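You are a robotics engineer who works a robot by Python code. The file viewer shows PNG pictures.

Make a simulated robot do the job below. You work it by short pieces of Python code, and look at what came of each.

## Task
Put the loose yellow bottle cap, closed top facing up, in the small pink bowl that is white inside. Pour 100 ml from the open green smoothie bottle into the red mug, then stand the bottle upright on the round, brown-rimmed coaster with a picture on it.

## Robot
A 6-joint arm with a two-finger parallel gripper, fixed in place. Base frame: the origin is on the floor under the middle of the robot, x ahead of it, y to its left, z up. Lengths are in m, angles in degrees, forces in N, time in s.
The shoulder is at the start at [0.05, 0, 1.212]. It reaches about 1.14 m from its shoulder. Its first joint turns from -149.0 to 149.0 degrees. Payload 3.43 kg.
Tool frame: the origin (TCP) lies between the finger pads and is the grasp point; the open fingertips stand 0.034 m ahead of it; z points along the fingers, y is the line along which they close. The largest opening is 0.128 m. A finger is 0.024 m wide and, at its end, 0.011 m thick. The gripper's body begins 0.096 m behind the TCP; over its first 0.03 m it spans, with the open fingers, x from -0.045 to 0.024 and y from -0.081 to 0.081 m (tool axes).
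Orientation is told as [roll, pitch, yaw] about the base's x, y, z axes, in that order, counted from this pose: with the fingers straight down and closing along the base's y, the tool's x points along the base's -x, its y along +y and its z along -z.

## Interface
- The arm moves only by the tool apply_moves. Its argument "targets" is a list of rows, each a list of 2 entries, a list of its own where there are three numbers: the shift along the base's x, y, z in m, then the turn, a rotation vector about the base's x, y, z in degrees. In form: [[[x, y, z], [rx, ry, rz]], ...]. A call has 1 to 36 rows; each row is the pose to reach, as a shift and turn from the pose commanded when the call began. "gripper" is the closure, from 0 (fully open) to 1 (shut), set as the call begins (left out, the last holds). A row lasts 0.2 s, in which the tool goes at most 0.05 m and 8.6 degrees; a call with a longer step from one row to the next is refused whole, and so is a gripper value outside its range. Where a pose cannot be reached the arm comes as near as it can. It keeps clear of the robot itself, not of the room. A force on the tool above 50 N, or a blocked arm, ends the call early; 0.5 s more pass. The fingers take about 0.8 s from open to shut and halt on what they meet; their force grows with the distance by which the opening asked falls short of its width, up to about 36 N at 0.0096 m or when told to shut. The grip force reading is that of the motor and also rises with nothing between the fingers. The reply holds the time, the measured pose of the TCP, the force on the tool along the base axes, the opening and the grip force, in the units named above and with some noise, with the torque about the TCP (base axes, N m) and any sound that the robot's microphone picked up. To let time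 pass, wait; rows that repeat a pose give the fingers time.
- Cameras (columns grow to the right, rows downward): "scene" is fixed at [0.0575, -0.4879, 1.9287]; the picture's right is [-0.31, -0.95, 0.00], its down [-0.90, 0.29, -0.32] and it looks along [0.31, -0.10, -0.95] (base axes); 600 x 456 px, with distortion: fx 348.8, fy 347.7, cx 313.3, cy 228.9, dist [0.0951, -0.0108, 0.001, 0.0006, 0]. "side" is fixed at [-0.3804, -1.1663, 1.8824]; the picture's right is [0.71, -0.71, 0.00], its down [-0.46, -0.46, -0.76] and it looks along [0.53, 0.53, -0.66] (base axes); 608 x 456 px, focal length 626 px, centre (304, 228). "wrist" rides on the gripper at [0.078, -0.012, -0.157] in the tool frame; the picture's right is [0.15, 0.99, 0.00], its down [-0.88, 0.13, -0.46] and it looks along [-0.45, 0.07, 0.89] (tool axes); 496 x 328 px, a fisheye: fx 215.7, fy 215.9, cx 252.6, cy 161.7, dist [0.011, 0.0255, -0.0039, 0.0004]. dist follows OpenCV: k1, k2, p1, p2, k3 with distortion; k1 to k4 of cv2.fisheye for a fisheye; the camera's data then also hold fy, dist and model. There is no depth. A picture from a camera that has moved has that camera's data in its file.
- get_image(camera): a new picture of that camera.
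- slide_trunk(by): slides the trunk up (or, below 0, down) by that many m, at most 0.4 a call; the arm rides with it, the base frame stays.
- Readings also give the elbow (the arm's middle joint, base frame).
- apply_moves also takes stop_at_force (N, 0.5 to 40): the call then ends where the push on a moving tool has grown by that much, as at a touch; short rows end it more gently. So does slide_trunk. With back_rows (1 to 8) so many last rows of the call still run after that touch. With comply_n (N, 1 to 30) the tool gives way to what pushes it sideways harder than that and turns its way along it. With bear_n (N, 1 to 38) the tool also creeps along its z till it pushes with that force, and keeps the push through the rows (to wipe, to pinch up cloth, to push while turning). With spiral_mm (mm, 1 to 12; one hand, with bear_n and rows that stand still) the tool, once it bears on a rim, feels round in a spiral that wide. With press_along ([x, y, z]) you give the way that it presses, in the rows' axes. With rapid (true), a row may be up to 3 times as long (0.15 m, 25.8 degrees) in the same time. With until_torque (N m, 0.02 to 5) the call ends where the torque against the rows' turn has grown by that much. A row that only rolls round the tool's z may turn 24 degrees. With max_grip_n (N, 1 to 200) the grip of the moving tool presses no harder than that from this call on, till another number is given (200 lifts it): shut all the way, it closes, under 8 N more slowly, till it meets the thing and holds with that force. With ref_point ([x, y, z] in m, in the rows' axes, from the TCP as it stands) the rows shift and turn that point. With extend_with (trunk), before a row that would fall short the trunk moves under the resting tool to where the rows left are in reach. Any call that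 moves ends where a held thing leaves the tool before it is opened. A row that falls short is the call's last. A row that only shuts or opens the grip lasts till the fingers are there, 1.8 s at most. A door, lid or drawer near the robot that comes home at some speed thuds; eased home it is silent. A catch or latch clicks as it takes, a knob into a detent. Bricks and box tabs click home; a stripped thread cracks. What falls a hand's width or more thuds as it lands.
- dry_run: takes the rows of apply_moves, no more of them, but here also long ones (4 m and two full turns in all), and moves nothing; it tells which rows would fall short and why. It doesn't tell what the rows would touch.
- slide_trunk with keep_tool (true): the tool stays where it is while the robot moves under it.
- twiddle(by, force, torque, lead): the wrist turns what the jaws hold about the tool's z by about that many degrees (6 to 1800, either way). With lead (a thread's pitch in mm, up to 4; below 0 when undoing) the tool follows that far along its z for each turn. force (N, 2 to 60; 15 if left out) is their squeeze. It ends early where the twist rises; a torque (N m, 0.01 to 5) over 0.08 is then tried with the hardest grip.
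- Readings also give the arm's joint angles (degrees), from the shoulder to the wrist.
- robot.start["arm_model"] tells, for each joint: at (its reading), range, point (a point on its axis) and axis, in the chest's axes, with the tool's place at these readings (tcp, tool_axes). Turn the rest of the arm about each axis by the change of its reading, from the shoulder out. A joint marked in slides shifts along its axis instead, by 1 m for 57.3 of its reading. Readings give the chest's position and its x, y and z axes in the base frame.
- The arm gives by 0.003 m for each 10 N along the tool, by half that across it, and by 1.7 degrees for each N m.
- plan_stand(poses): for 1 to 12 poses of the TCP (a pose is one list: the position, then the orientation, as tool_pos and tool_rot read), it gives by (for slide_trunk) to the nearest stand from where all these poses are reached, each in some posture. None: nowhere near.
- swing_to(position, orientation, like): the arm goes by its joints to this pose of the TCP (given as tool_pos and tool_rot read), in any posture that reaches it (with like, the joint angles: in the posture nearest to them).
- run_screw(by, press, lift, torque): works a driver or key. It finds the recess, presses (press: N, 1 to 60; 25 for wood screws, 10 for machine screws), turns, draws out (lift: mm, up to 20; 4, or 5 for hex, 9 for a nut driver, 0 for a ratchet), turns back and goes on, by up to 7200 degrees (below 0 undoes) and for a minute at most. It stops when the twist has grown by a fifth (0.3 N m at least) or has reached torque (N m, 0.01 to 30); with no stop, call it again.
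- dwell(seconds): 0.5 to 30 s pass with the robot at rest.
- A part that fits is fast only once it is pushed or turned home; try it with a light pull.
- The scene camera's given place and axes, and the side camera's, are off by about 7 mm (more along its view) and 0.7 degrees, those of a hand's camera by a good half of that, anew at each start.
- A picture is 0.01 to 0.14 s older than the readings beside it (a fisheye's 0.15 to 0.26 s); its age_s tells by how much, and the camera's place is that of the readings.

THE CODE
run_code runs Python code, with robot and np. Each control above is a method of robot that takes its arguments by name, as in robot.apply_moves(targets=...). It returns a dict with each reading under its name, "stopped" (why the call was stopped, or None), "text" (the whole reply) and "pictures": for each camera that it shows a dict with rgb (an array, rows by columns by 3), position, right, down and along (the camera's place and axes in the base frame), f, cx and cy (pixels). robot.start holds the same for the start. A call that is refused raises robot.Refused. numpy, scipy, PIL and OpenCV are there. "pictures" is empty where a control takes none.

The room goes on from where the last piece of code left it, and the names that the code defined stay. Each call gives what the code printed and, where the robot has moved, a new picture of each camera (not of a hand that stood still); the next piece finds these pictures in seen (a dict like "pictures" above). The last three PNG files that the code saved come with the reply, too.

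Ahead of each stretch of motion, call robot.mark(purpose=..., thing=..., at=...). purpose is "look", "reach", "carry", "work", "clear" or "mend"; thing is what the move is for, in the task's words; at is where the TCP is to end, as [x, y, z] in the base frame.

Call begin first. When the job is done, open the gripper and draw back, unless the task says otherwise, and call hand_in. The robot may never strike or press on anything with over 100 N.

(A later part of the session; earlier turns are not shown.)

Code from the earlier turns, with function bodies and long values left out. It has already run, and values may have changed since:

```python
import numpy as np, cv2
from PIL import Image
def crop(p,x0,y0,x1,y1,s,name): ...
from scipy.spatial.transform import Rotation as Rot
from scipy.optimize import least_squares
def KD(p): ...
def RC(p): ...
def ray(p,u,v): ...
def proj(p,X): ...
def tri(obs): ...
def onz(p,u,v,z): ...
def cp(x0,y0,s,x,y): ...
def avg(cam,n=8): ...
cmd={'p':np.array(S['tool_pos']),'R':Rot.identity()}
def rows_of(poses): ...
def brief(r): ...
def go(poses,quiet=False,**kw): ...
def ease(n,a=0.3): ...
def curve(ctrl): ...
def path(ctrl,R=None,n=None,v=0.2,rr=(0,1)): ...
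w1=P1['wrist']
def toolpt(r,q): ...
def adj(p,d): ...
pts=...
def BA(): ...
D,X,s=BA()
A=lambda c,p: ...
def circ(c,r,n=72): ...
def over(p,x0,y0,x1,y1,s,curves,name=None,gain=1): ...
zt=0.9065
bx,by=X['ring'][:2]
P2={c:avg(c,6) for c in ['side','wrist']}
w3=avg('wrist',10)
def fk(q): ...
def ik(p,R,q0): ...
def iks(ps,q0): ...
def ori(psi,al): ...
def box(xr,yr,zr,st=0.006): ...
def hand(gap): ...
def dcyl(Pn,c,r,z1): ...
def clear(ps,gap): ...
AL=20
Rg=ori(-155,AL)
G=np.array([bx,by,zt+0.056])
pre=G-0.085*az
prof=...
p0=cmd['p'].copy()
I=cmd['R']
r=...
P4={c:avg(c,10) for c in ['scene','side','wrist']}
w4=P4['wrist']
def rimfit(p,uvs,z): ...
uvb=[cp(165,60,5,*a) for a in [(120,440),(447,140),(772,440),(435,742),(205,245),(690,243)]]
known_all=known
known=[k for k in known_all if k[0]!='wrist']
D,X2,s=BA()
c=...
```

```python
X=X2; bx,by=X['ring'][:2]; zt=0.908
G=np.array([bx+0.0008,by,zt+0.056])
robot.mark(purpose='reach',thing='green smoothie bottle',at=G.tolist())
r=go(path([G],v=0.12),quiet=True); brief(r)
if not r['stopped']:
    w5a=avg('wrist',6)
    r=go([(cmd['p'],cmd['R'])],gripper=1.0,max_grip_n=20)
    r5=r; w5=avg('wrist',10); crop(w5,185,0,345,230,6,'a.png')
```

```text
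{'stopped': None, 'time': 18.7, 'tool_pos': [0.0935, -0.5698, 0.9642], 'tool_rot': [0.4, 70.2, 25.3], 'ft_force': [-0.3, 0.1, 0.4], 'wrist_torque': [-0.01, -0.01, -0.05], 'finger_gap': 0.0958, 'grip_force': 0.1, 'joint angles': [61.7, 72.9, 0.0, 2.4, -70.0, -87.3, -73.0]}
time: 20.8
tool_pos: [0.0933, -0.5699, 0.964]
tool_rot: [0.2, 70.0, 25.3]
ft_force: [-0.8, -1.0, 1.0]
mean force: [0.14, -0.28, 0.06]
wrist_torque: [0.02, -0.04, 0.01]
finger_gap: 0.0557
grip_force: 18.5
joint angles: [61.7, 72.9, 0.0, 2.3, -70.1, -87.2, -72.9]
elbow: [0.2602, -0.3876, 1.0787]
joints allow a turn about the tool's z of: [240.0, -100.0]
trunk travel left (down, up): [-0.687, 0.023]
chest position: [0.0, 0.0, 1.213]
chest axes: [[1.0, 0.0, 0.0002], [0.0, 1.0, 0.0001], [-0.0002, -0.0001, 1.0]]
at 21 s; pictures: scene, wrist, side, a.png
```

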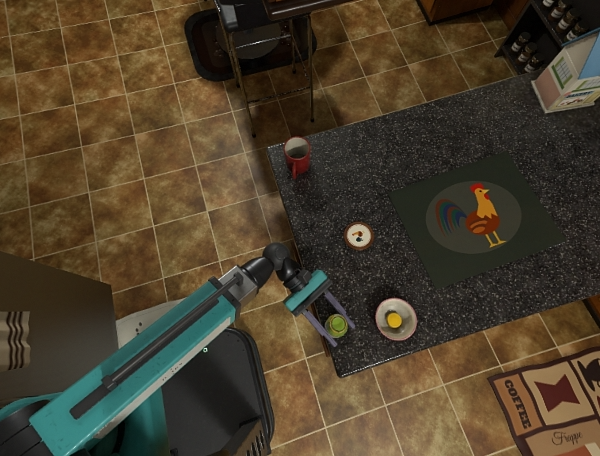

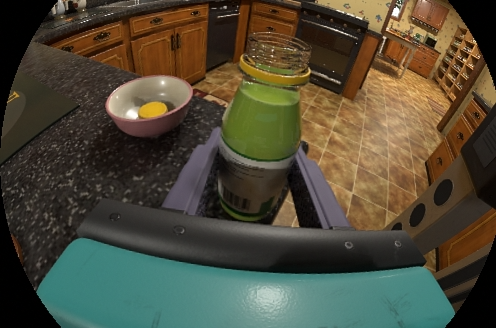

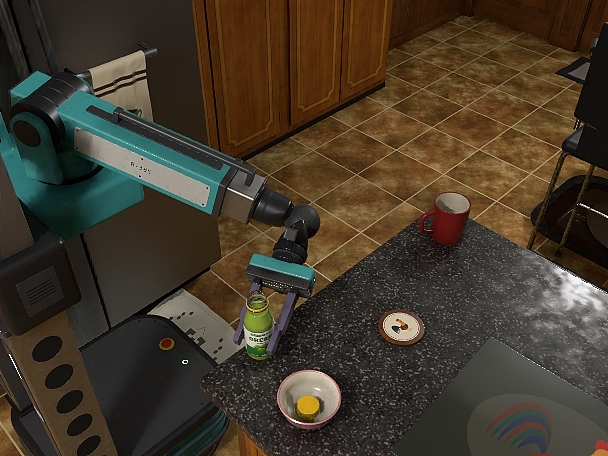

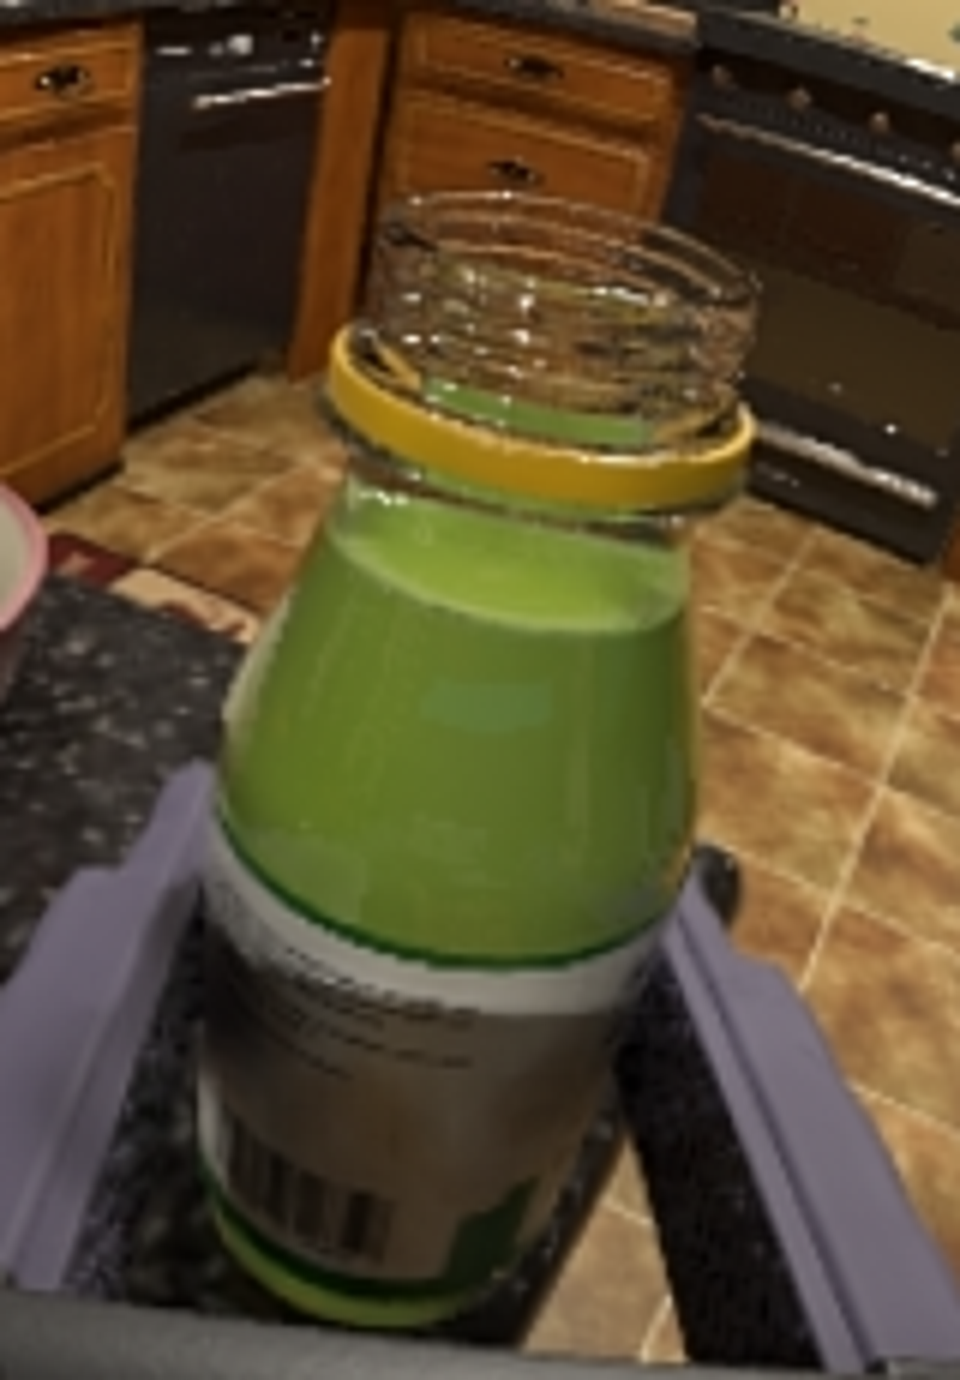

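```python
W5=A('wrist',w5)
def axrh(p,uv,c=None):
    o,d=ray(p,*uv); c=np.array([bx,by]) if c is None else c
    t=np.dot(c-o[:2],d[:2])/np.dot(d[:2],d[:2]); Xq=o+t*d
    e=Xq[:2]-c
    return round(float(np.sign(d[0]*e[1]-d[1]*e[0])*np.linalg.norm(e))*1000,1),round((Xq[2]-zt)*1000,1)
for a in [(378,222),(760,292),(365,300),(742,375),(329,365),(757,430),(347,470),(688,535),(328,525),(692,595),(280,615),(700,690),(235,690),(702,760),(218,770),(695,850),(203,880),(650,980),(197,1100),(560,1200)]:
    print(a,axrh(W5,cp(185,0,6,*a)))
def fitc(p,uvs,x0,fixr=None):
    def f(x):
        U=proj(p,circ([bx,by,zt+x[0]],x[1],1500)); return [np.min(np.hypot(*(U-uv).T)) for uv in uvs]
    s=least_squares(f,x0,x_scale=.001,diff_step=1e-3); return s.x,np.round(s.fun,2)
print('level',fitc(W5,[cp(185,0,6,*a) for a in [(332,535),(380,577),(450,610),(520,627),(590,635),(650,628),(686,600)]],[.118,.018]))
print('label top',fitc(W5,[cp(185,0,6,*a) for a in [(218,815),(270,880),(340,925),(420,952),(510,960),(600,948),(660,915)]],[.085,.028]))
print('top',fitc(W5,[cp(185,0,6,*a) for a in [(378,222),(420,195),(500,190),(600,202),(700,238),(760,292)]],[.149,.018]))
prof=np.array([(0,.023),(.003,.0262),(.008,.028),(.03,.028),(.06,.028),(.085,.028),(.095,.027),(.105,.0235),(.1185,.0182),(.125,.0168),(.1485,.0178)])
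over(W5,185,0,345,230,6,[circ([bx,by,zt+h],rr_,140) for h,rr_ in prof],'a.png',gain=1.4)
over(A('wrist',P2['wrist']),170,0,360,90,6,[circ([bx,by,zt+.1485],rr_,140) for rr_ in (.0155,.0178)]+[circ(X['ring'],.0203,140)],'b.png',gain=1.2)
over(A('wrist',w1),215,0,285,70,14,[circ([bx,by,zt+.1485],rr_,100) for rr_ in (.0155,.0178)]+[circ(X['ring'],.0203,140)],'c.png',gain=1.2)
```

```text
(378, 222) (15.9, np.float64(149.2))
(760, 292) (-18.9, np.float64(150.4))
(365, 300) (16.1, np.float64(141.5))
(742, 375) (-19.4, np.float64(142.2))
(329, 365) (18.6, np.float64(134.7))
(757, 430) (-22.2, np.float64(137.6))
(347, 470) (15.7, np.float64(123.6))
(688, 535) (-18.8, np.float64(124.7))
(328, 525) (16.9, np.float64(117.3))
(692, 595) (-20.9, np.float64(118.6))
(280, 615) (20.8, np.float64(106.3))
(700, 690) (-24.7, np.float64(108.7))
(235, 690) (25.0, np.float64(96.7))
(702, 760) (-27.4, np.float64(100.9))
(218, 770) (26.3, np.float64(85.6))
(695, 850) (-30.1, np.float64(89.6))
(203, 880) (27.5, np.float64(68.3))
(650, 980) (-30.8, np.float64(68.4))
(197, 1100) (27.4, np.float64(23.1))
(560, 1200) (-31.0, np.float64(18.9))
level (array([0.1208, 0.021 ]), array([3.04, 1.34, 0.1 , 0.54, 1.45, 1.93, 0.54]))
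label top (array([0.0873, 0.0296]), array([2.34, 1.37, 0.42, 0.26, 0.61, 1.53, 1.75]))
top (array([0.1505, 0.0182]), array([1.73, 1.96, 0.6 , 0.48, 0.36, 1.3 ]))
at 21 s; pictures: a.png, b.png, c.png
```

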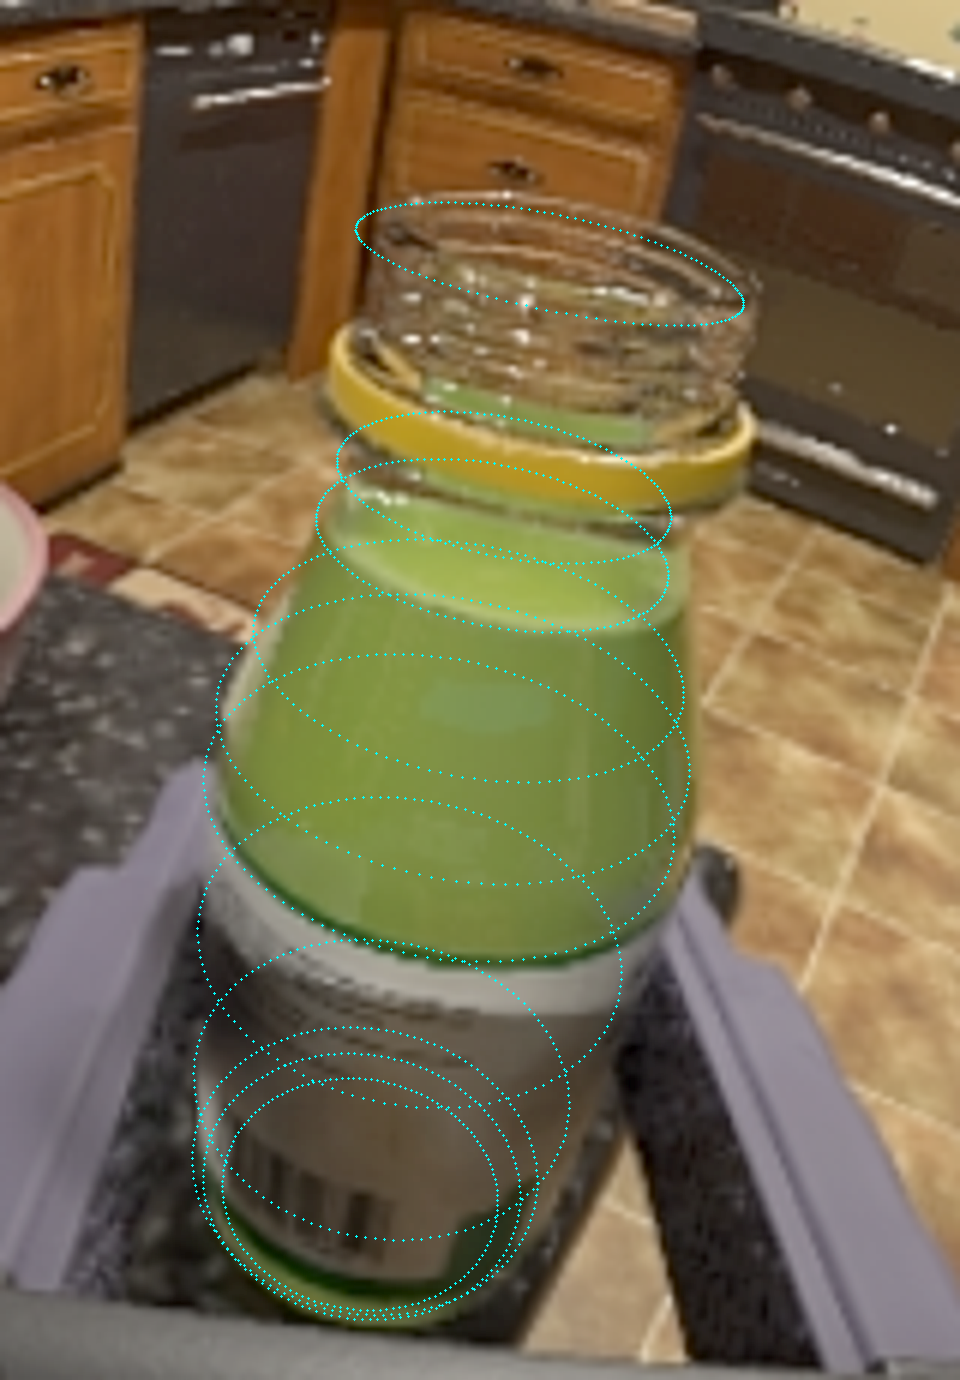

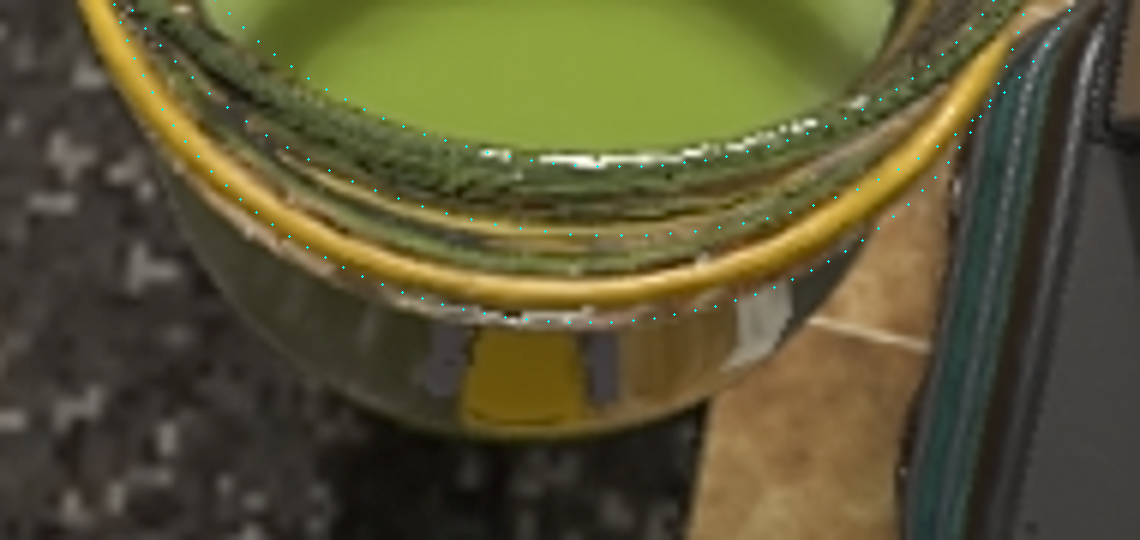

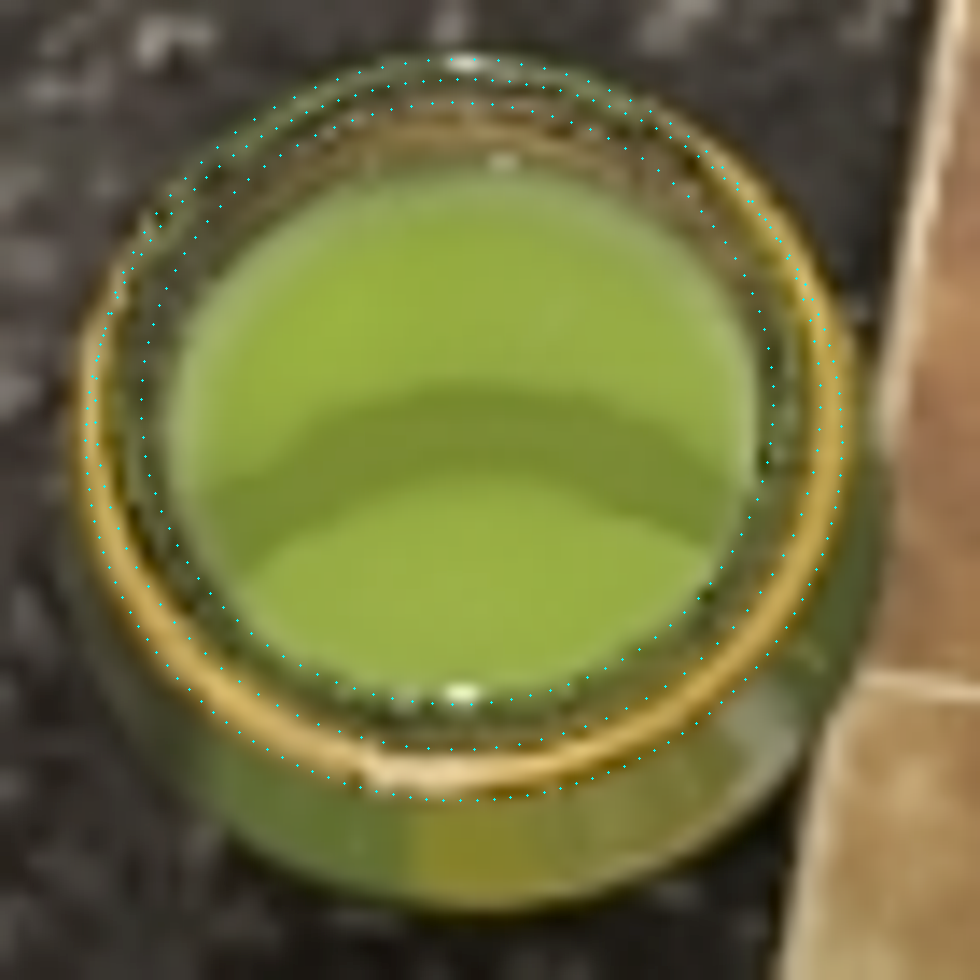

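```python
outer=np.array([(0,.023),(.003,.0265),(.008,.0283),(.088,.0283),(.094,.0275),(.099,.0262),(.1075,.0227),(.118,.0189),(.124,.0173),(.128,.017),(.1495,.0174)])
def inner(h,wall=.0007,rn=.016): return np.where(h>.126,rn,np.maximum(np.interp(h,outer[:,0],outer[:,1])-wall,rn))
hs=np.linspace(.002,.1495,600); dh=hs[1]-hs[0]
def vol_level(L,**k): return np.sum(np.pi*inner(hs,**k)**2*np.clip((L-hs)/dh+.5,0,1))*dh*1e6
def vol_tilt(th,head=0,**k):
    r_=inner(hs,**k); t=np.radians(th); rn=r_[-1]
    u=-rn+((hs[-1]-hs)*np.cos(t)+head)/np.sin(t); a=np.clip(u/r_,-1,1)
    return np.sum(r_**2*(np.arccos(-a)+a*np.sqrt(1-a*a)))*dh*1e6
V0=vol_level(.119); print(V0,vol_level(.119,wall=.0012))
for th in [50,55,60,62,64,66,68,70,72,74,76,77,78,79,80,81,82,84]: print(th,round(V0-vol_tilt(th),1),round(V0-vol_tilt(th,.002),1),round(V0-vol_tilt(th,.004),1))
PSI=-97
axp=np.array([np.cos(np.radians(PSI)),np.sin(np.radians(PSI)),0]); dirp=np.cross(axp,[0,0,1]); print(dirp)
Ru=ori(PSI,AL); M=X['mug'].copy()
def pourpose(th,back,up):
    T=Rot.from_rotvec(axp*np.radians(th)); lip=M-dirp*back+[0,0,up]
    return lip-T.apply(np.array([0,0,.1495-.056])+dirp*.0165),T*Ru
BP=np.vstack([circ([0,0,h-.056],np.interp(h,outer[:,0],outer[:,1]),48) for h in np.linspace(0,.1495,60)]+[circ([0,0,h-.056],.0215,48) for h in (.130,.133,.136)])
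def bclear(ps):
    o=[]
    for p,R in ps:
        Pn=p+(R*Rg.inv()).apply(BP); o.append([dcyl(Pn,M,.041,M[2]),Pn[:,2].min()-zt,np.degrees(np.arccos((R*Rg.inv()).apply([0,0,1])[2].clip(-1,1)))])
    return np.array(o)
TH=[30,45,55,62,70,76,82,90]; BK=[.040,.026,.019,.016,.015,.015,.015,.015]; UP=[.058,.042,.033,.029,.025,.022,.020,.018]
pp=lambda th: pourpose(th,np.interp(th,TH,BK),np.interp(th,TH,UP))
ps=[pp(t) for t in TH]; print(np.c_[[p for p,R in ps],bclear(ps),clear(ps,.056)[:,2:]]); print(iks(ps,[30,82,0,18,-71,-69,-90]).round(0))
```

```text
259.0576240279398 249.4273694165435
50 -8.7 -11.8 -14.5
55 -2.8 -7.0 -10.8
60 6.6 1.1 -4.0
62 11.5 5.5 -0.2
64 17.4 10.7 4.4
66 24.3 16.9 9.9
68 32.5 24.3 16.4
70 42.6 33.3 24.5
72 54.9 44.4 34.4
74 70.3 58.4 46.9
76 88.4 75.5 62.7
77 98.0 84.8 71.7
78 107.8 94.5 81.1
79 117.8 104.3 90.7
80 127.8 114.3 100.6
81 137.9 124.4 110.7
82 147.9 134.5 120.8
84 167.7 154.7 141.1
[-0.9925  0.1219  0.    ]
[[ 0.7234 -0.6374  0.9894  0.0178  0.0214 30.      0.0146  0.0327]
 [ 0.7261 -0.6378  0.9917  0.0126  0.0275 45.      0.0206  0.0197]
 [ 0.7274 -0.6379  0.997   0.0095  0.0371 55.      0.0255  0.0173]
 [ 0.7286 -0.6381  1.0038  0.0094  0.0478 62.      0.0298  0.0199]
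 [ 0.7308 -0.6383  1.0127  0.011   0.0617 70.      0.0361  0.0253]
 [ 0.732  -0.6385  1.0195  0.0123  0.0725 76.      0.0407  0.0307]
 [ 0.7322 -0.6385  1.0275  0.0123  0.0849 82.      0.0447  0.038 ]
 [ 0.7308 -0.6383  1.0387  0.013   0.1024 90.      0.049   0.0497]]
[[  31.   79.    0.   15.  -77.  -54.  -57.]
 [  32.   78.    0.   15.  -82.  -49.  -39.]
 [  32.   77.    0.   14.  -86.  -47.  -27.]
 [  32.   77.    0.   14.  -89.  -46.  -18.]
 [  32.   77.    0.   14.  -93.  -45.   -7.]
 [  32.   77.    0.   14.  -96.  -45.    1.]
 [  32.   77.    0.   14.  -99.  -45.    8.]
 [  33.   77.    0.   14. -103.  -46.   19.]]
at 21 s; pictures: none, as the robot has not moved
```

```python
TH=[30,45,55,62,70,76,82,90]; BK=[.040,.024,.018,.015,.014,.014,.014,.014]; UP=[.066,.047,.036,.030,.025,.022,.020,.018]
pe,Re=pp(45)
f,L=curve([cmd['p'],cmd['p']+[0,0,0.06],[0.28,-0.59,1.09],[0.63,-0.626,1.11],[0.715,-0.636,1.06],pe])
def sm(x): x=np.clip(x,0,1); return x*x*(3-2*x)
ps=[]
for u in ease(30,0.3):
    x=np.clip((u-0.62)/0.38,0,1); th=45*(x*x*(2-x))
    psi=-155+(PSI+155)*sm((u-0.02)/0.8)
    a=np.array([np.cos(np.radians(psi)),np.sin(np.radians(psi)),0])
    ps.append((f(u),Rot.from_rotvec(a*np.radians(th))*ori(psi,AL)))
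B=bclear(ps); C=clear(ps,.056)
print(L); print(np.c_[[p for p,R in ps],B,C[:,2:]]); Q=iks(ps,r5['joint angles']); print(Q.min(0),Q.max(0))
t=robot.dry_run(targets=rows_of(ps))['text']; print(t)
if 'every row' in t and B[:,0].min()>0.012 and C[:,2].min()>0.015:
    robot.mark(purpose='carry',thing='green smoothie bottle',at=pe.tolist())
    r=go(ps)
    if not r['stopped']:
        robot.mark(purpose='work',thing='green smoothie bottle',at=pp(78)[0].tolist())
        Wt0=[robot.dwell(seconds=1.0) for i in range(3)]
        print(Wt0[0]['text']); print([(w.get('mean force'),w['ft_force'],w['wrist_torque'],w['time']) for w in Wt0])
    P6={c:avg(c,8) for c in ['scene','side','wrist']}
    over(A('side',P6['side']),400,110,550,270,6,[circ(M,.041)],'a.png'); over(A('scene',P6['scene']),240,95,345,195,9,[circ(M,.041)],'b.png'); over(A('wrist',P6['wrist']),130,0,496,260,3,[circ(M,.041)],'c.png')
```

```text
0.7418505372245492
[[ 0.0944 -0.57    0.9685  0.4623  0.0045  0.      0.2435  0.0376]
 [ 0.0953 -0.5701  0.9766  0.4614  0.0126  0.      0.2435  0.0457]
 [ 0.0983 -0.5704  0.988   0.4583  0.024   0.      0.2425  0.0571]
 [ 0.1051 -0.5712  1.002   0.4515  0.038   0.      0.24    0.0711]
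 [ 0.1171 -0.5724  1.0169  0.4394  0.0529  0.      0.2356  0.086 ]
 [ 0.1347 -0.5743  1.0314  0.4218  0.0674  0.      0.2297  0.1005]
 [ 0.1576 -0.5768  1.0447  0.3988  0.0807  0.      0.2237  0.1138]
 [ 0.1853 -0.5798  1.0564  0.3709  0.0924  0.      0.2192  0.1255]
 [ 0.2166 -0.5831  1.0663  0.3398  0.1023  0.      0.2124  0.1354]
 [ 0.2486 -0.5865  1.0744  0.3082  0.1104  0.      0.1915  0.1435]
 [ 0.2809 -0.5899  1.0809  0.2763  0.1169  0.      0.174   0.15  ]
 [ 0.3134 -0.5933  1.0862  0.2445  0.1222  0.      0.1599  0.1553]
 [ 0.3461 -0.5967  1.0906  0.2128  0.1266  0.      0.1434  0.1597]
 [ 0.3789 -0.6001  1.0942  0.1812  0.1302  0.      0.127   0.1633]
 [ 0.4117 -0.6035  1.0971  0.1501  0.1331  0.      0.1149  0.1662]
 [ 0.4446 -0.6069  1.0994  0.1197  0.1354  0.      0.1071  0.1685]
 [ 0.4775 -0.6103  1.1012  0.0906  0.1372  0.      0.1033  0.1703]
 [ 0.5105 -0.6137  1.1024  0.0644  0.1383  0.1205  0.0859  0.1714]
 [ 0.5434 -0.6171  1.1029  0.0458  0.1381  1.9826  0.078   0.1704]
 [ 0.5764 -0.6206  1.1023  0.0427  0.1363  5.7562  0.0783  0.1671]
 [ 0.6093 -0.6241  1.1002  0.0367  0.1329 11.0026  0.068   0.1614]
 [ 0.6417 -0.6276  1.0956  0.0311  0.1273 17.253   0.0566  0.1526]
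 [ 0.6703 -0.6307  1.0862  0.0229  0.1177 23.5184  0.0437  0.1373]
 [ 0.6914 -0.6332  1.0704  0.0282  0.1023 29.1683  0.0265  0.1147]
 [ 0.7054 -0.635   1.0525  0.0335  0.0852 33.9628  0.0181  0.0914]
 [ 0.7141 -0.6361  1.0354  0.0308  0.069  37.8236  0.0152  0.0702]
 [ 0.7191 -0.6368  1.0207  0.0247  0.0552 40.7738  0.0126  0.0526]
 [ 0.7219 -0.6372  1.0092  0.0184  0.0443 42.8905  0.016   0.0391]
 [ 0.7234 -0.6374  1.0011  0.0145  0.0367 44.2712  0.0178  0.0298]
 [ 0.7241 -0.6375  0.9967  0.0127  0.0325 45.      0.0187  0.0247]]
[ 31.9223  73.3291   0.       2.0445 -81.5135 -91.5638 -95.3721] [ 61.7415  87.7401   0.      14.543  -68.797  -49.3427 -39.6781]
every row is in reach
at 21 s; pictures: scene, wrist, side
```

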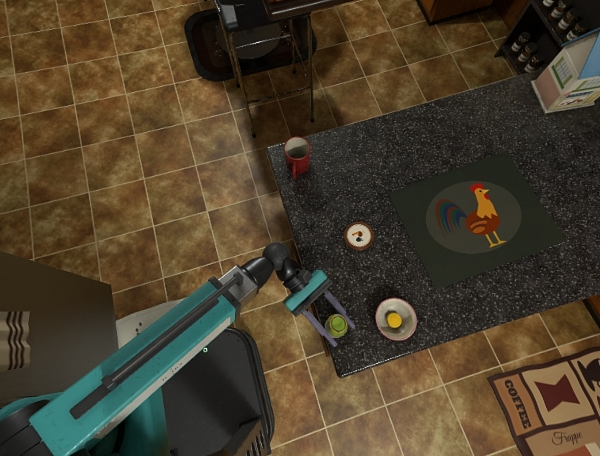

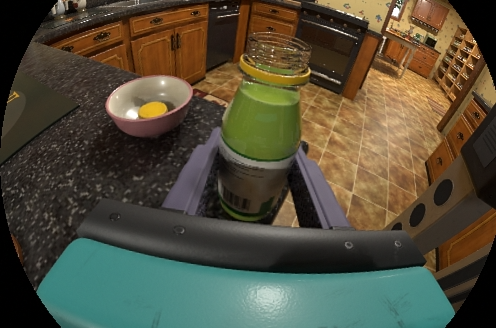

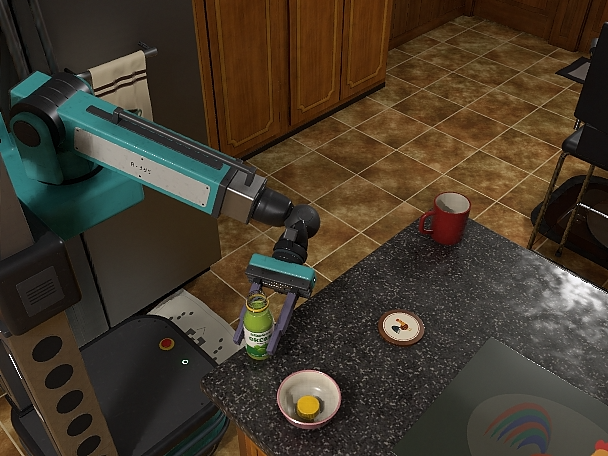

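```python
f,L=curve([cmd['p'],cmd['p']+[0,0,0.06],[0.28,-0.59,1.09],[0.64,-0.627,1.11],[0.728,-0.638,1.07],pe])
ps=[]
for u in ease(30,0.3):
    x=np.clip((u-0.62)/0.38,0,1); th=45*(x*x*(2-x))
    psi=-155+(PSI+155)*sm((u-0.02)/0.8)
    a=np.array([np.cos(np.radians(psi)),np.sin(np.radians(psi)),0])
    ps.append((f(u),Rot.from_rotvec(a*np.radians(th))*ori(psi,AL)))
B=bclear(ps); C=clear(ps,.056); print(B[:,0].min(),C[:,2].min())
t=robot.dry_run(targets=rows_of(ps))['text']; print(t)
scE=avg('scene',16)
if 'every row' in t and B[:,0].min()>0.012 and C[:,2].min()>0.015:
    robot.mark(purpose='carry',thing='green smoothie bottle',at=pe.tolist())
    r=go(ps)
    if not r['stopped']:
        robot.mark(purpose='work',thing='green smoothie bottle',at=pp(78)[0].tolist())
        Wt0=[robot.dwell(seconds=1.0) for i in range(3)]
        print(Wt0[0]['text']); print([(w.get('mean force'),w['ft_force'],w['wrist_torque'],w['time']) for w in Wt0])
    P6={c:avg(c,8) for c in ['scene','side','wrist']}
    over(A('side',P6['side']),400,110,550,270,6,[circ(M,.041)],'a.png'); over(A('scene',P6['scene']),240,95,345,195,9,[circ(M,.041)],'b.png'); over(A('wrist',P6['wrist']),130,0,496,260,3,[circ(M,.041)],'c.png')
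```

```text
0.012684733750920945 0.017457028614683363
every row is in reach
time: 27.2
tool_pos: [0.7244, -0.6376, 0.9955]
tool_rot: [-70.9, 41.6, 20.7]
ft_force: [0.0, -0.2, -4.8]
wrist_torque: [-0.01, 0.02, 0.0]
finger_gap: 0.0557
grip_force: 18.3
joint angles: [32.0, 78.4, 0.0, 14.5, -81.1, -49.2, -40.3]
elbow: [0.6109, -0.3511, 1.079]
joints allow a turn about the tool's z of: [210.0, -130.0]
trunk travel left (down, up): [-0.687, 0.023]
chest position: [0.0005, -0.0001, 1.2129]
chest axes: [[1.0, 0.0, -0.0003], [0.0, 1.0, 0.0002], [0.0003, -0.0002, 1.0]]
time: 28.2
tool_pos: [0.7243, -0.6377, 0.9955]
tool_rot: [-70.8, 41.6, 20.8]
ft_force: [0.1, -0.4, -5.0]
mean force: [0.01, 0.22, -4.39]
wrist_torque: [0.02, -0.03, 0.01]
finger_gap: 0.0557
grip_force: 18.1
joint angles: [32.0, 78.5, 0.0, 14.5, -81.0, -49.2, -40.3]
elbow: [0.6109, -0.3511, 1.079]
trunk travel left (down, up): [-0.687, 0.023]
chest position: [0.0005, -0.0002, 1.2129]
chest axes: [[1.0, 0.0, -0.0002], [0.0, 1.0, 0.0003], [0.0002, -0.0003, 1.0]]
[([0.01, 0.22, -4.39], [0.1, -0.4, -5.0], [0.02, -0.03, 0.01], 28.2), ([0.04, -0.12, -4.47], [0.5, -1.1, -4.4], [-0.02, 0.0, -0.03], 29.2), ([0.39, 0.16, -4.58], [-0.1, 0.5, -4.0], [0.02, -0.03, 0.01], 30.2)]
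at 30 s; pictures: scene, wrist, side, a.png, b.png, c.png
```

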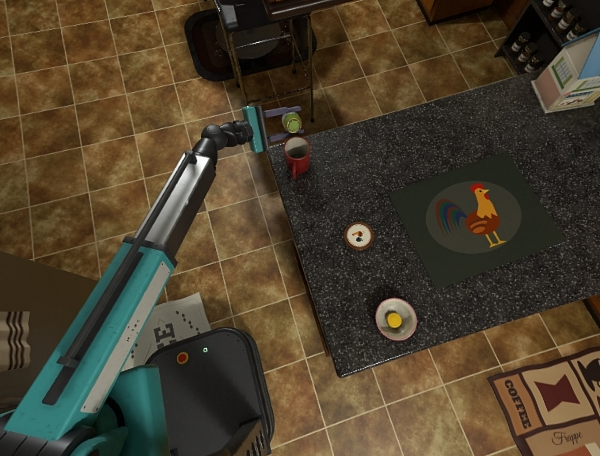

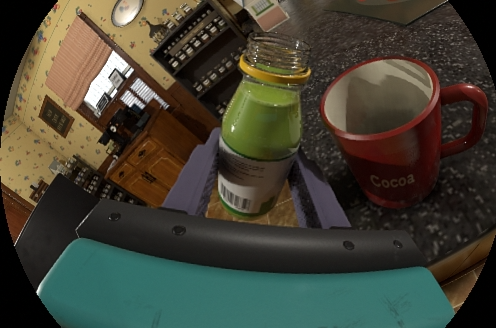

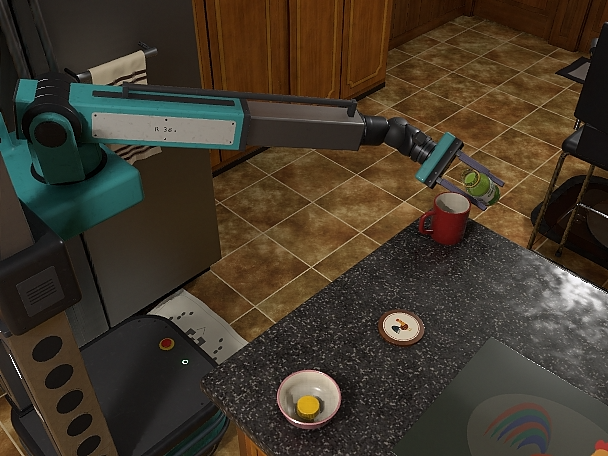

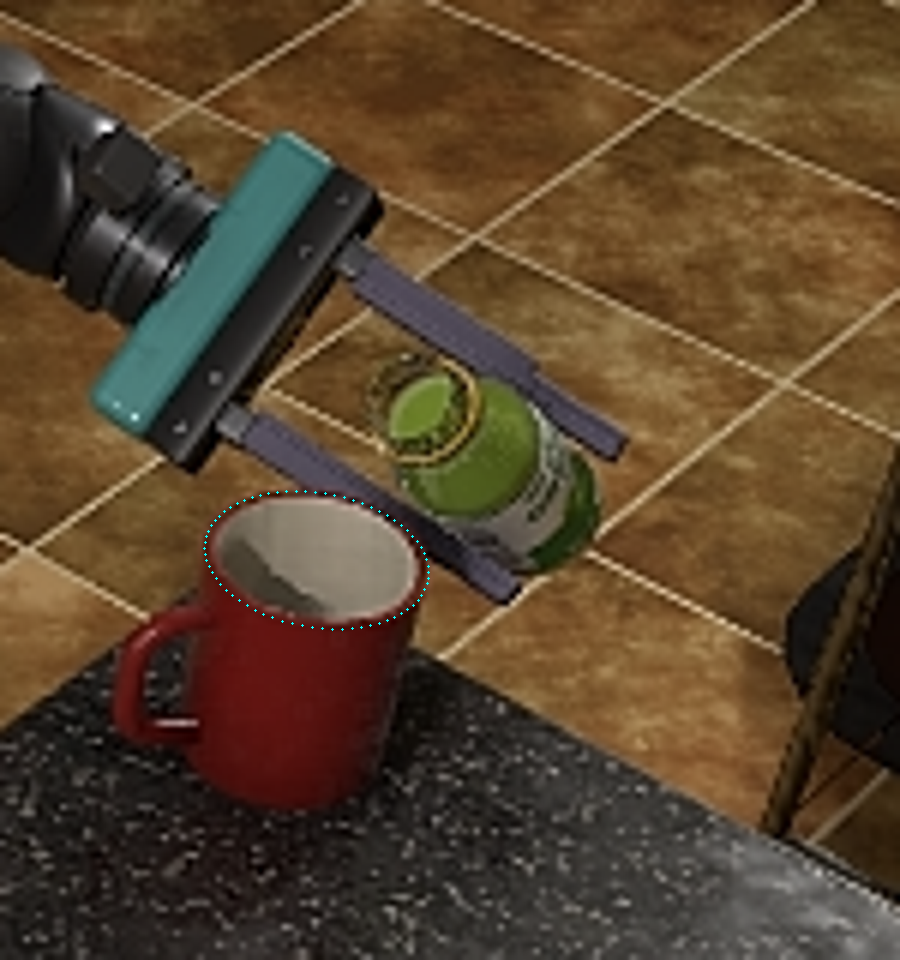

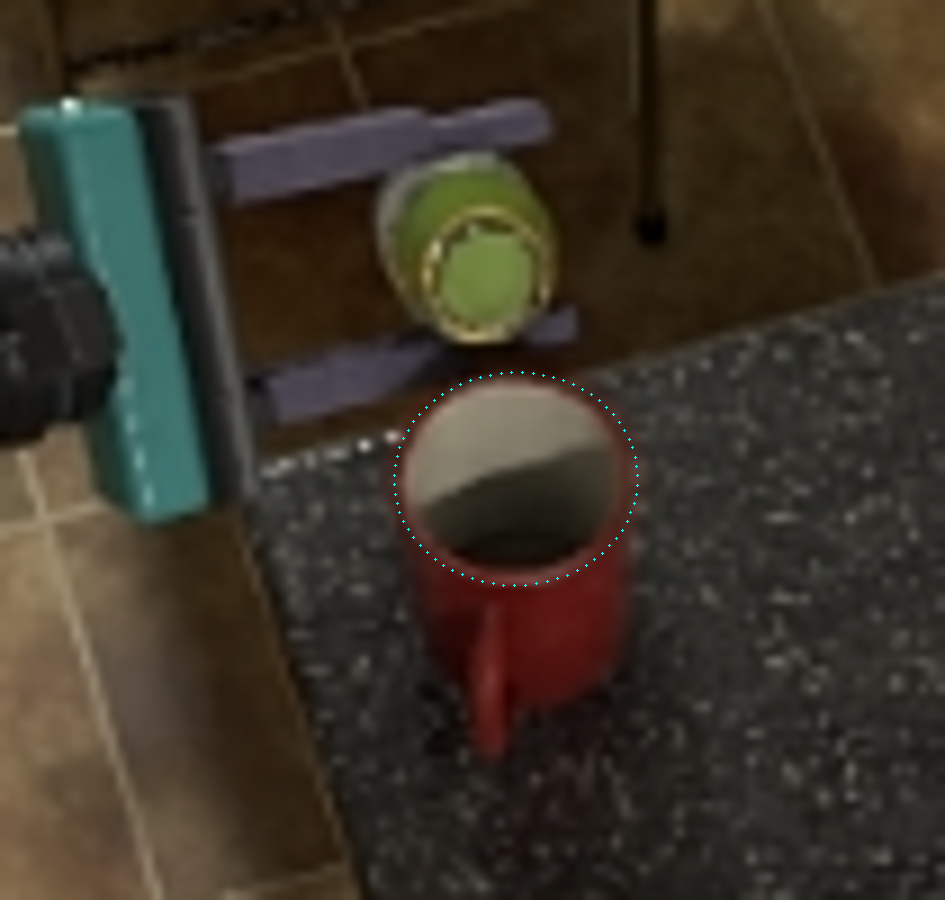

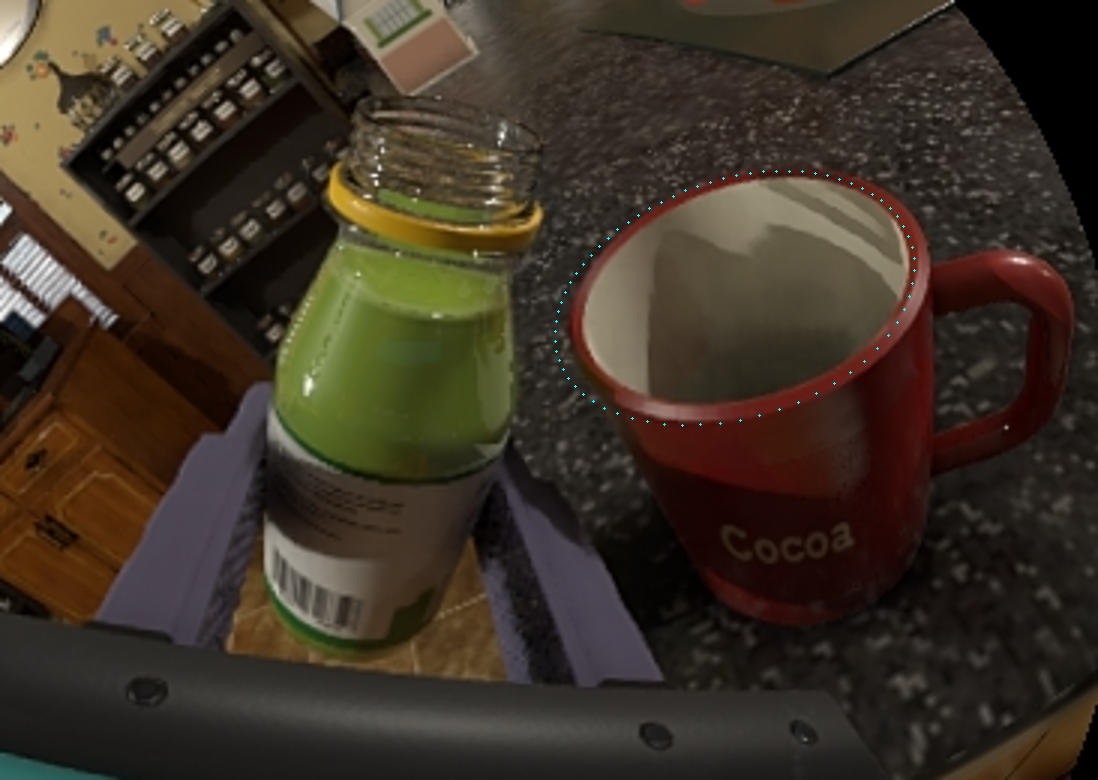

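```python
Wt0.append(robot.dwell(seconds=6.0)); print(Wt0[-1]['mean force'])
F0=(sum(w['mean force'][2] for w in Wt0[:3])+6*Wt0[-1]['mean force'][2])/9; print('F0',F0)
M=X['mug']+[-0.002,0,0.001]
cur={'th':45.}
def tilt(th,n,hold=0,a=0.3):
    ts=cur['th']+(th-cur['th'])*ease(n,a); ps=[pp(t) for t in ts]; ps+=[ps[-1]]*hold
    r=go(ps,quiet=True); cur['th']=th; brief(r); return r
Rg_m=Rot.from_euler('xyz',r5['tool_rot'],degrees=True)
def mtilt(r): return np.degrees(np.arccos((Rot.from_euler('xyz',r['tool_rot'],degrees=True)*Rg_m.inv()).apply([0,0,1])[2]))
robot.mark(purpose='work',thing='green smoothie bottle',at=pp(64)[0].tolist())
r=tilt(64,10); print(mtilt(r), list(r['pictures']))
def show(Pp):
    over(A('side',Pp['side']),415,150,515,255,8,[],'a.png',gain=1.3); over(A('scene',Pp['scene']),270,105,325,185,12,[],'b.png',gain=1.5); over(A('wrist',Pp['wrist']),190,0,470,230,4,[],'c.png',gain=1.2)
P7={c:avg(c,1) for c in ['wrist','scene','side']}; show(P7)
```

```text
[-0.12, -0.03, -4.48]
F0 -4.48
{'stopped': None, 'time': 38.7, 'tool_pos': [0.7264, -0.6366, 1.0074], 'tool_rot': [-80.8, 24.4, 15.1], 'ft_force': [-0.2, -0.3, -4.8], 'wrist_torque': [-0.01, -0.06, 0.03], 'finger_gap': 0.0557, 'grip_force': 18.0, 'joint angles': [32.4, 77.3, 0.0, 13.9, -90.6, -45.7, -15.1]}
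64.09271478806302 []
at 39 s; pictures: scene, wrist, side, a.png, b.png, c.png
```

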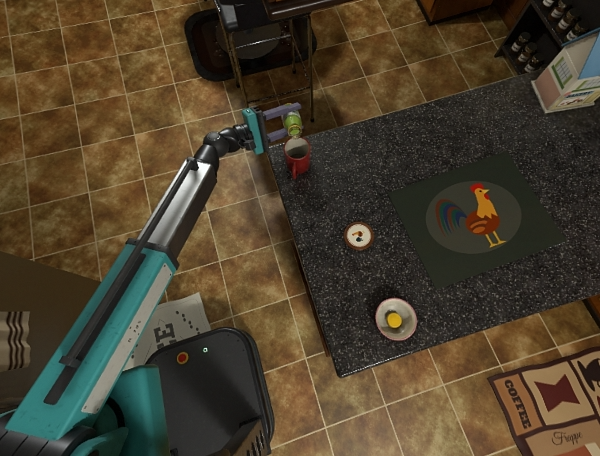

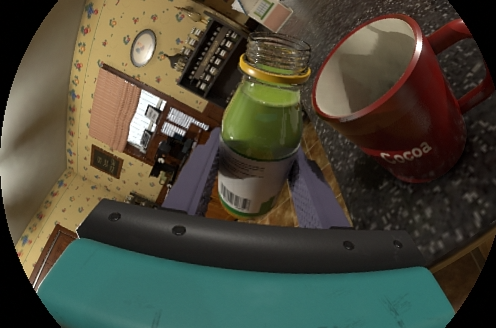

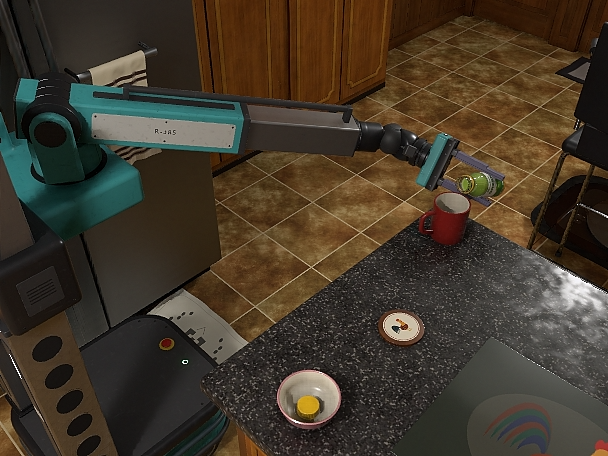

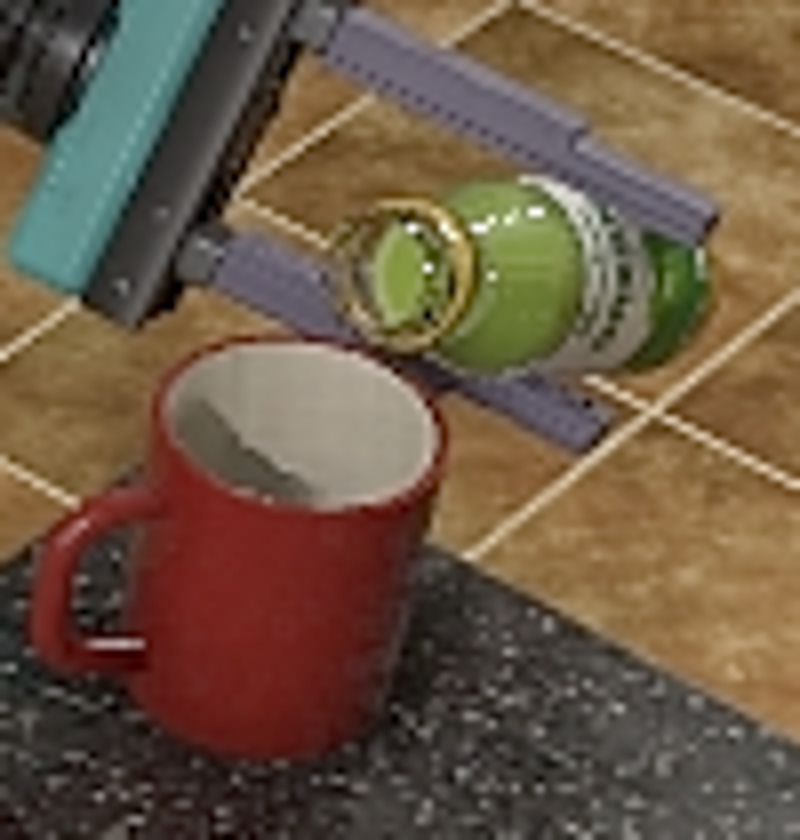

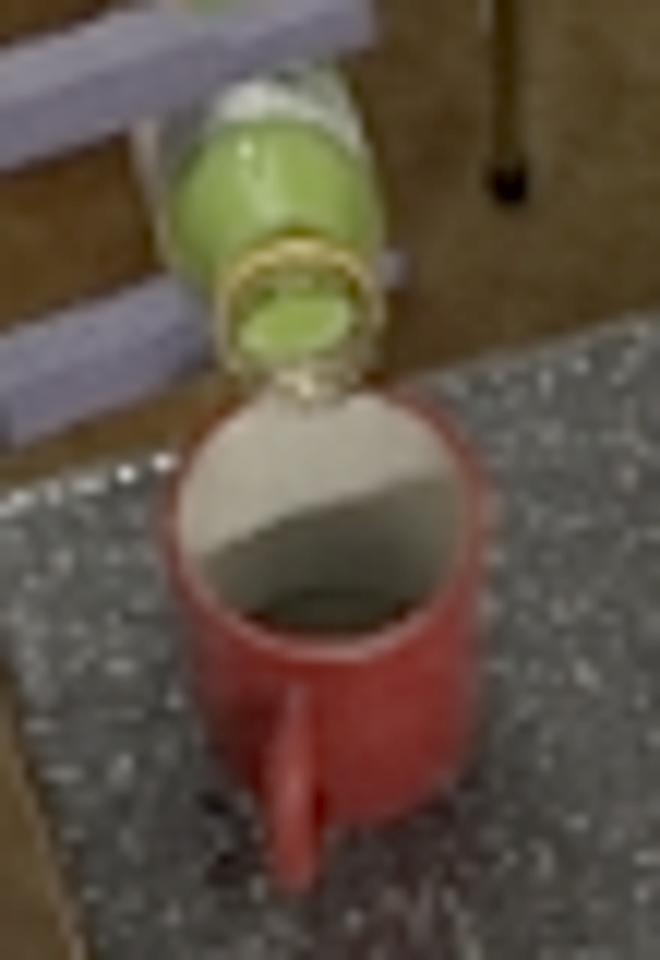

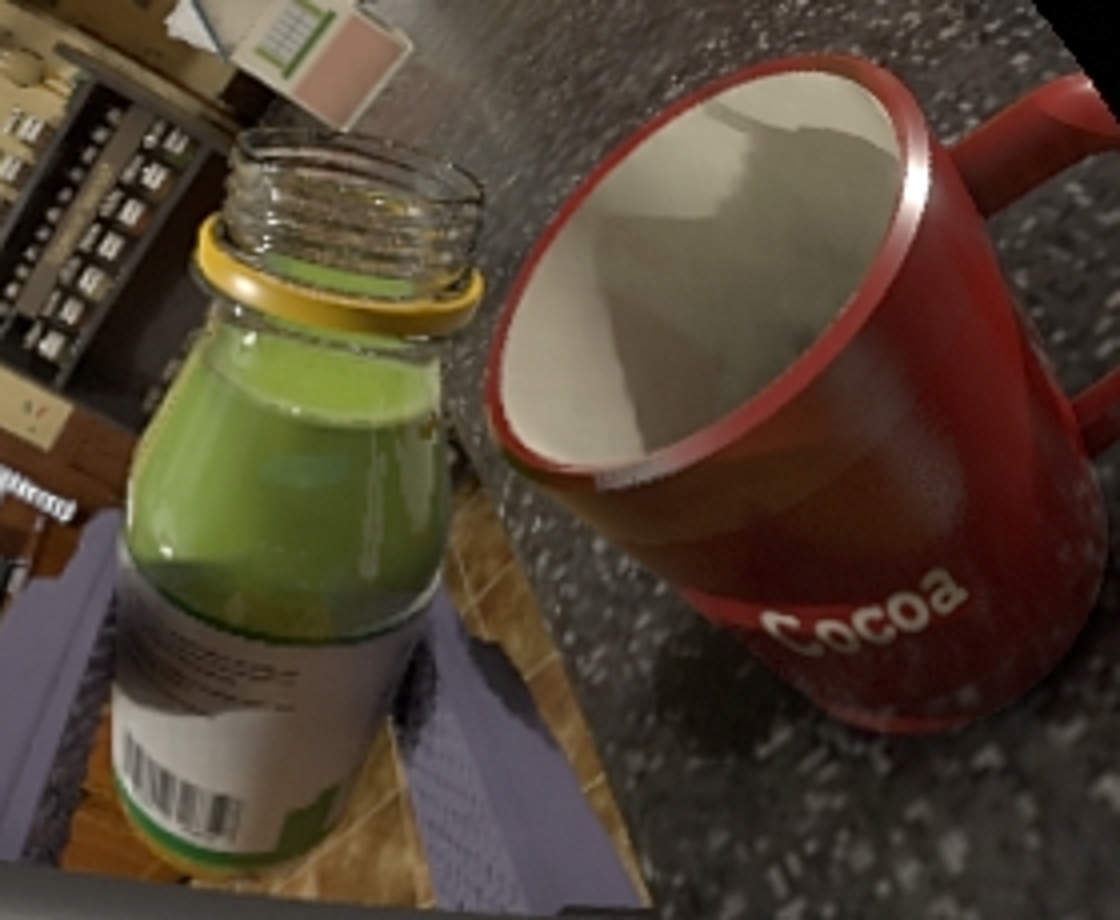

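```python
robot.mark(purpose='work',thing='green smoothie bottle',at=pp(71)[0].tolist())
r=tilt(71,7); print(mtilt(r))
wa=avg('wrist',1)
d=robot.dwell(seconds=1.0); print(d['time'],d['mean force'],d['mean force'][2]-F0, d.get('sound'))
print(d['text'])
P8={c:avg(c,1) for c in ['wrist','scene','side']}; show(P8); over(wa,190,0,470,230,4,[],'a.png',gain=1.2)
```

```text
{'stopped': None, 'time': 40.4, 'tool_pos': [0.7268, -0.6373, 1.0135], 'tool_rot': [-83.3, 18.0, 14.2], 'ft_force': [0.0, -0.5, -4.7], 'wrist_torque': [0.0, -0.03, 0.01], 'finger_gap': 0.0555, 'grip_force': 18.5, 'joint angles': [32.5, 77.1, 0.0, 13.8, -93.8, -45.2, -6.2]}
70.90085573831195
41.5 [-0.13, -0.15, -4.45] 0.03000000000000025 None
time: 41.5
tool_pos: [0.7269, -0.6374, 1.0134]
tool_rot: [-83.2, 18.0, 14.2]
ft_force: [0.1, -0.7, -4.1]
mean force: [-0.13, -0.15, -4.45]
wrist_torque: [0.0, -0.03, -0.02]
finger_gap: 0.0559
grip_force: 18.1
joint angles: [32.5, 77.1, 0.0, 13.8, -93.8, -45.2, -6.2]
elbow: [0.5946, -0.3461, 1.0647]
trunk travel left (down, up): [-0.687, 0.023]
chest position: [0.0004, -0.0002, 1.2129]
chest axes: [[1.0, 0.0, -0.0002], [0.0, 1.0, 0.0003], [0.0002, -0.0003, 1.0]]
at 42 s; pictures: scene, wrist, side, b.png, c.png, a.png
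```

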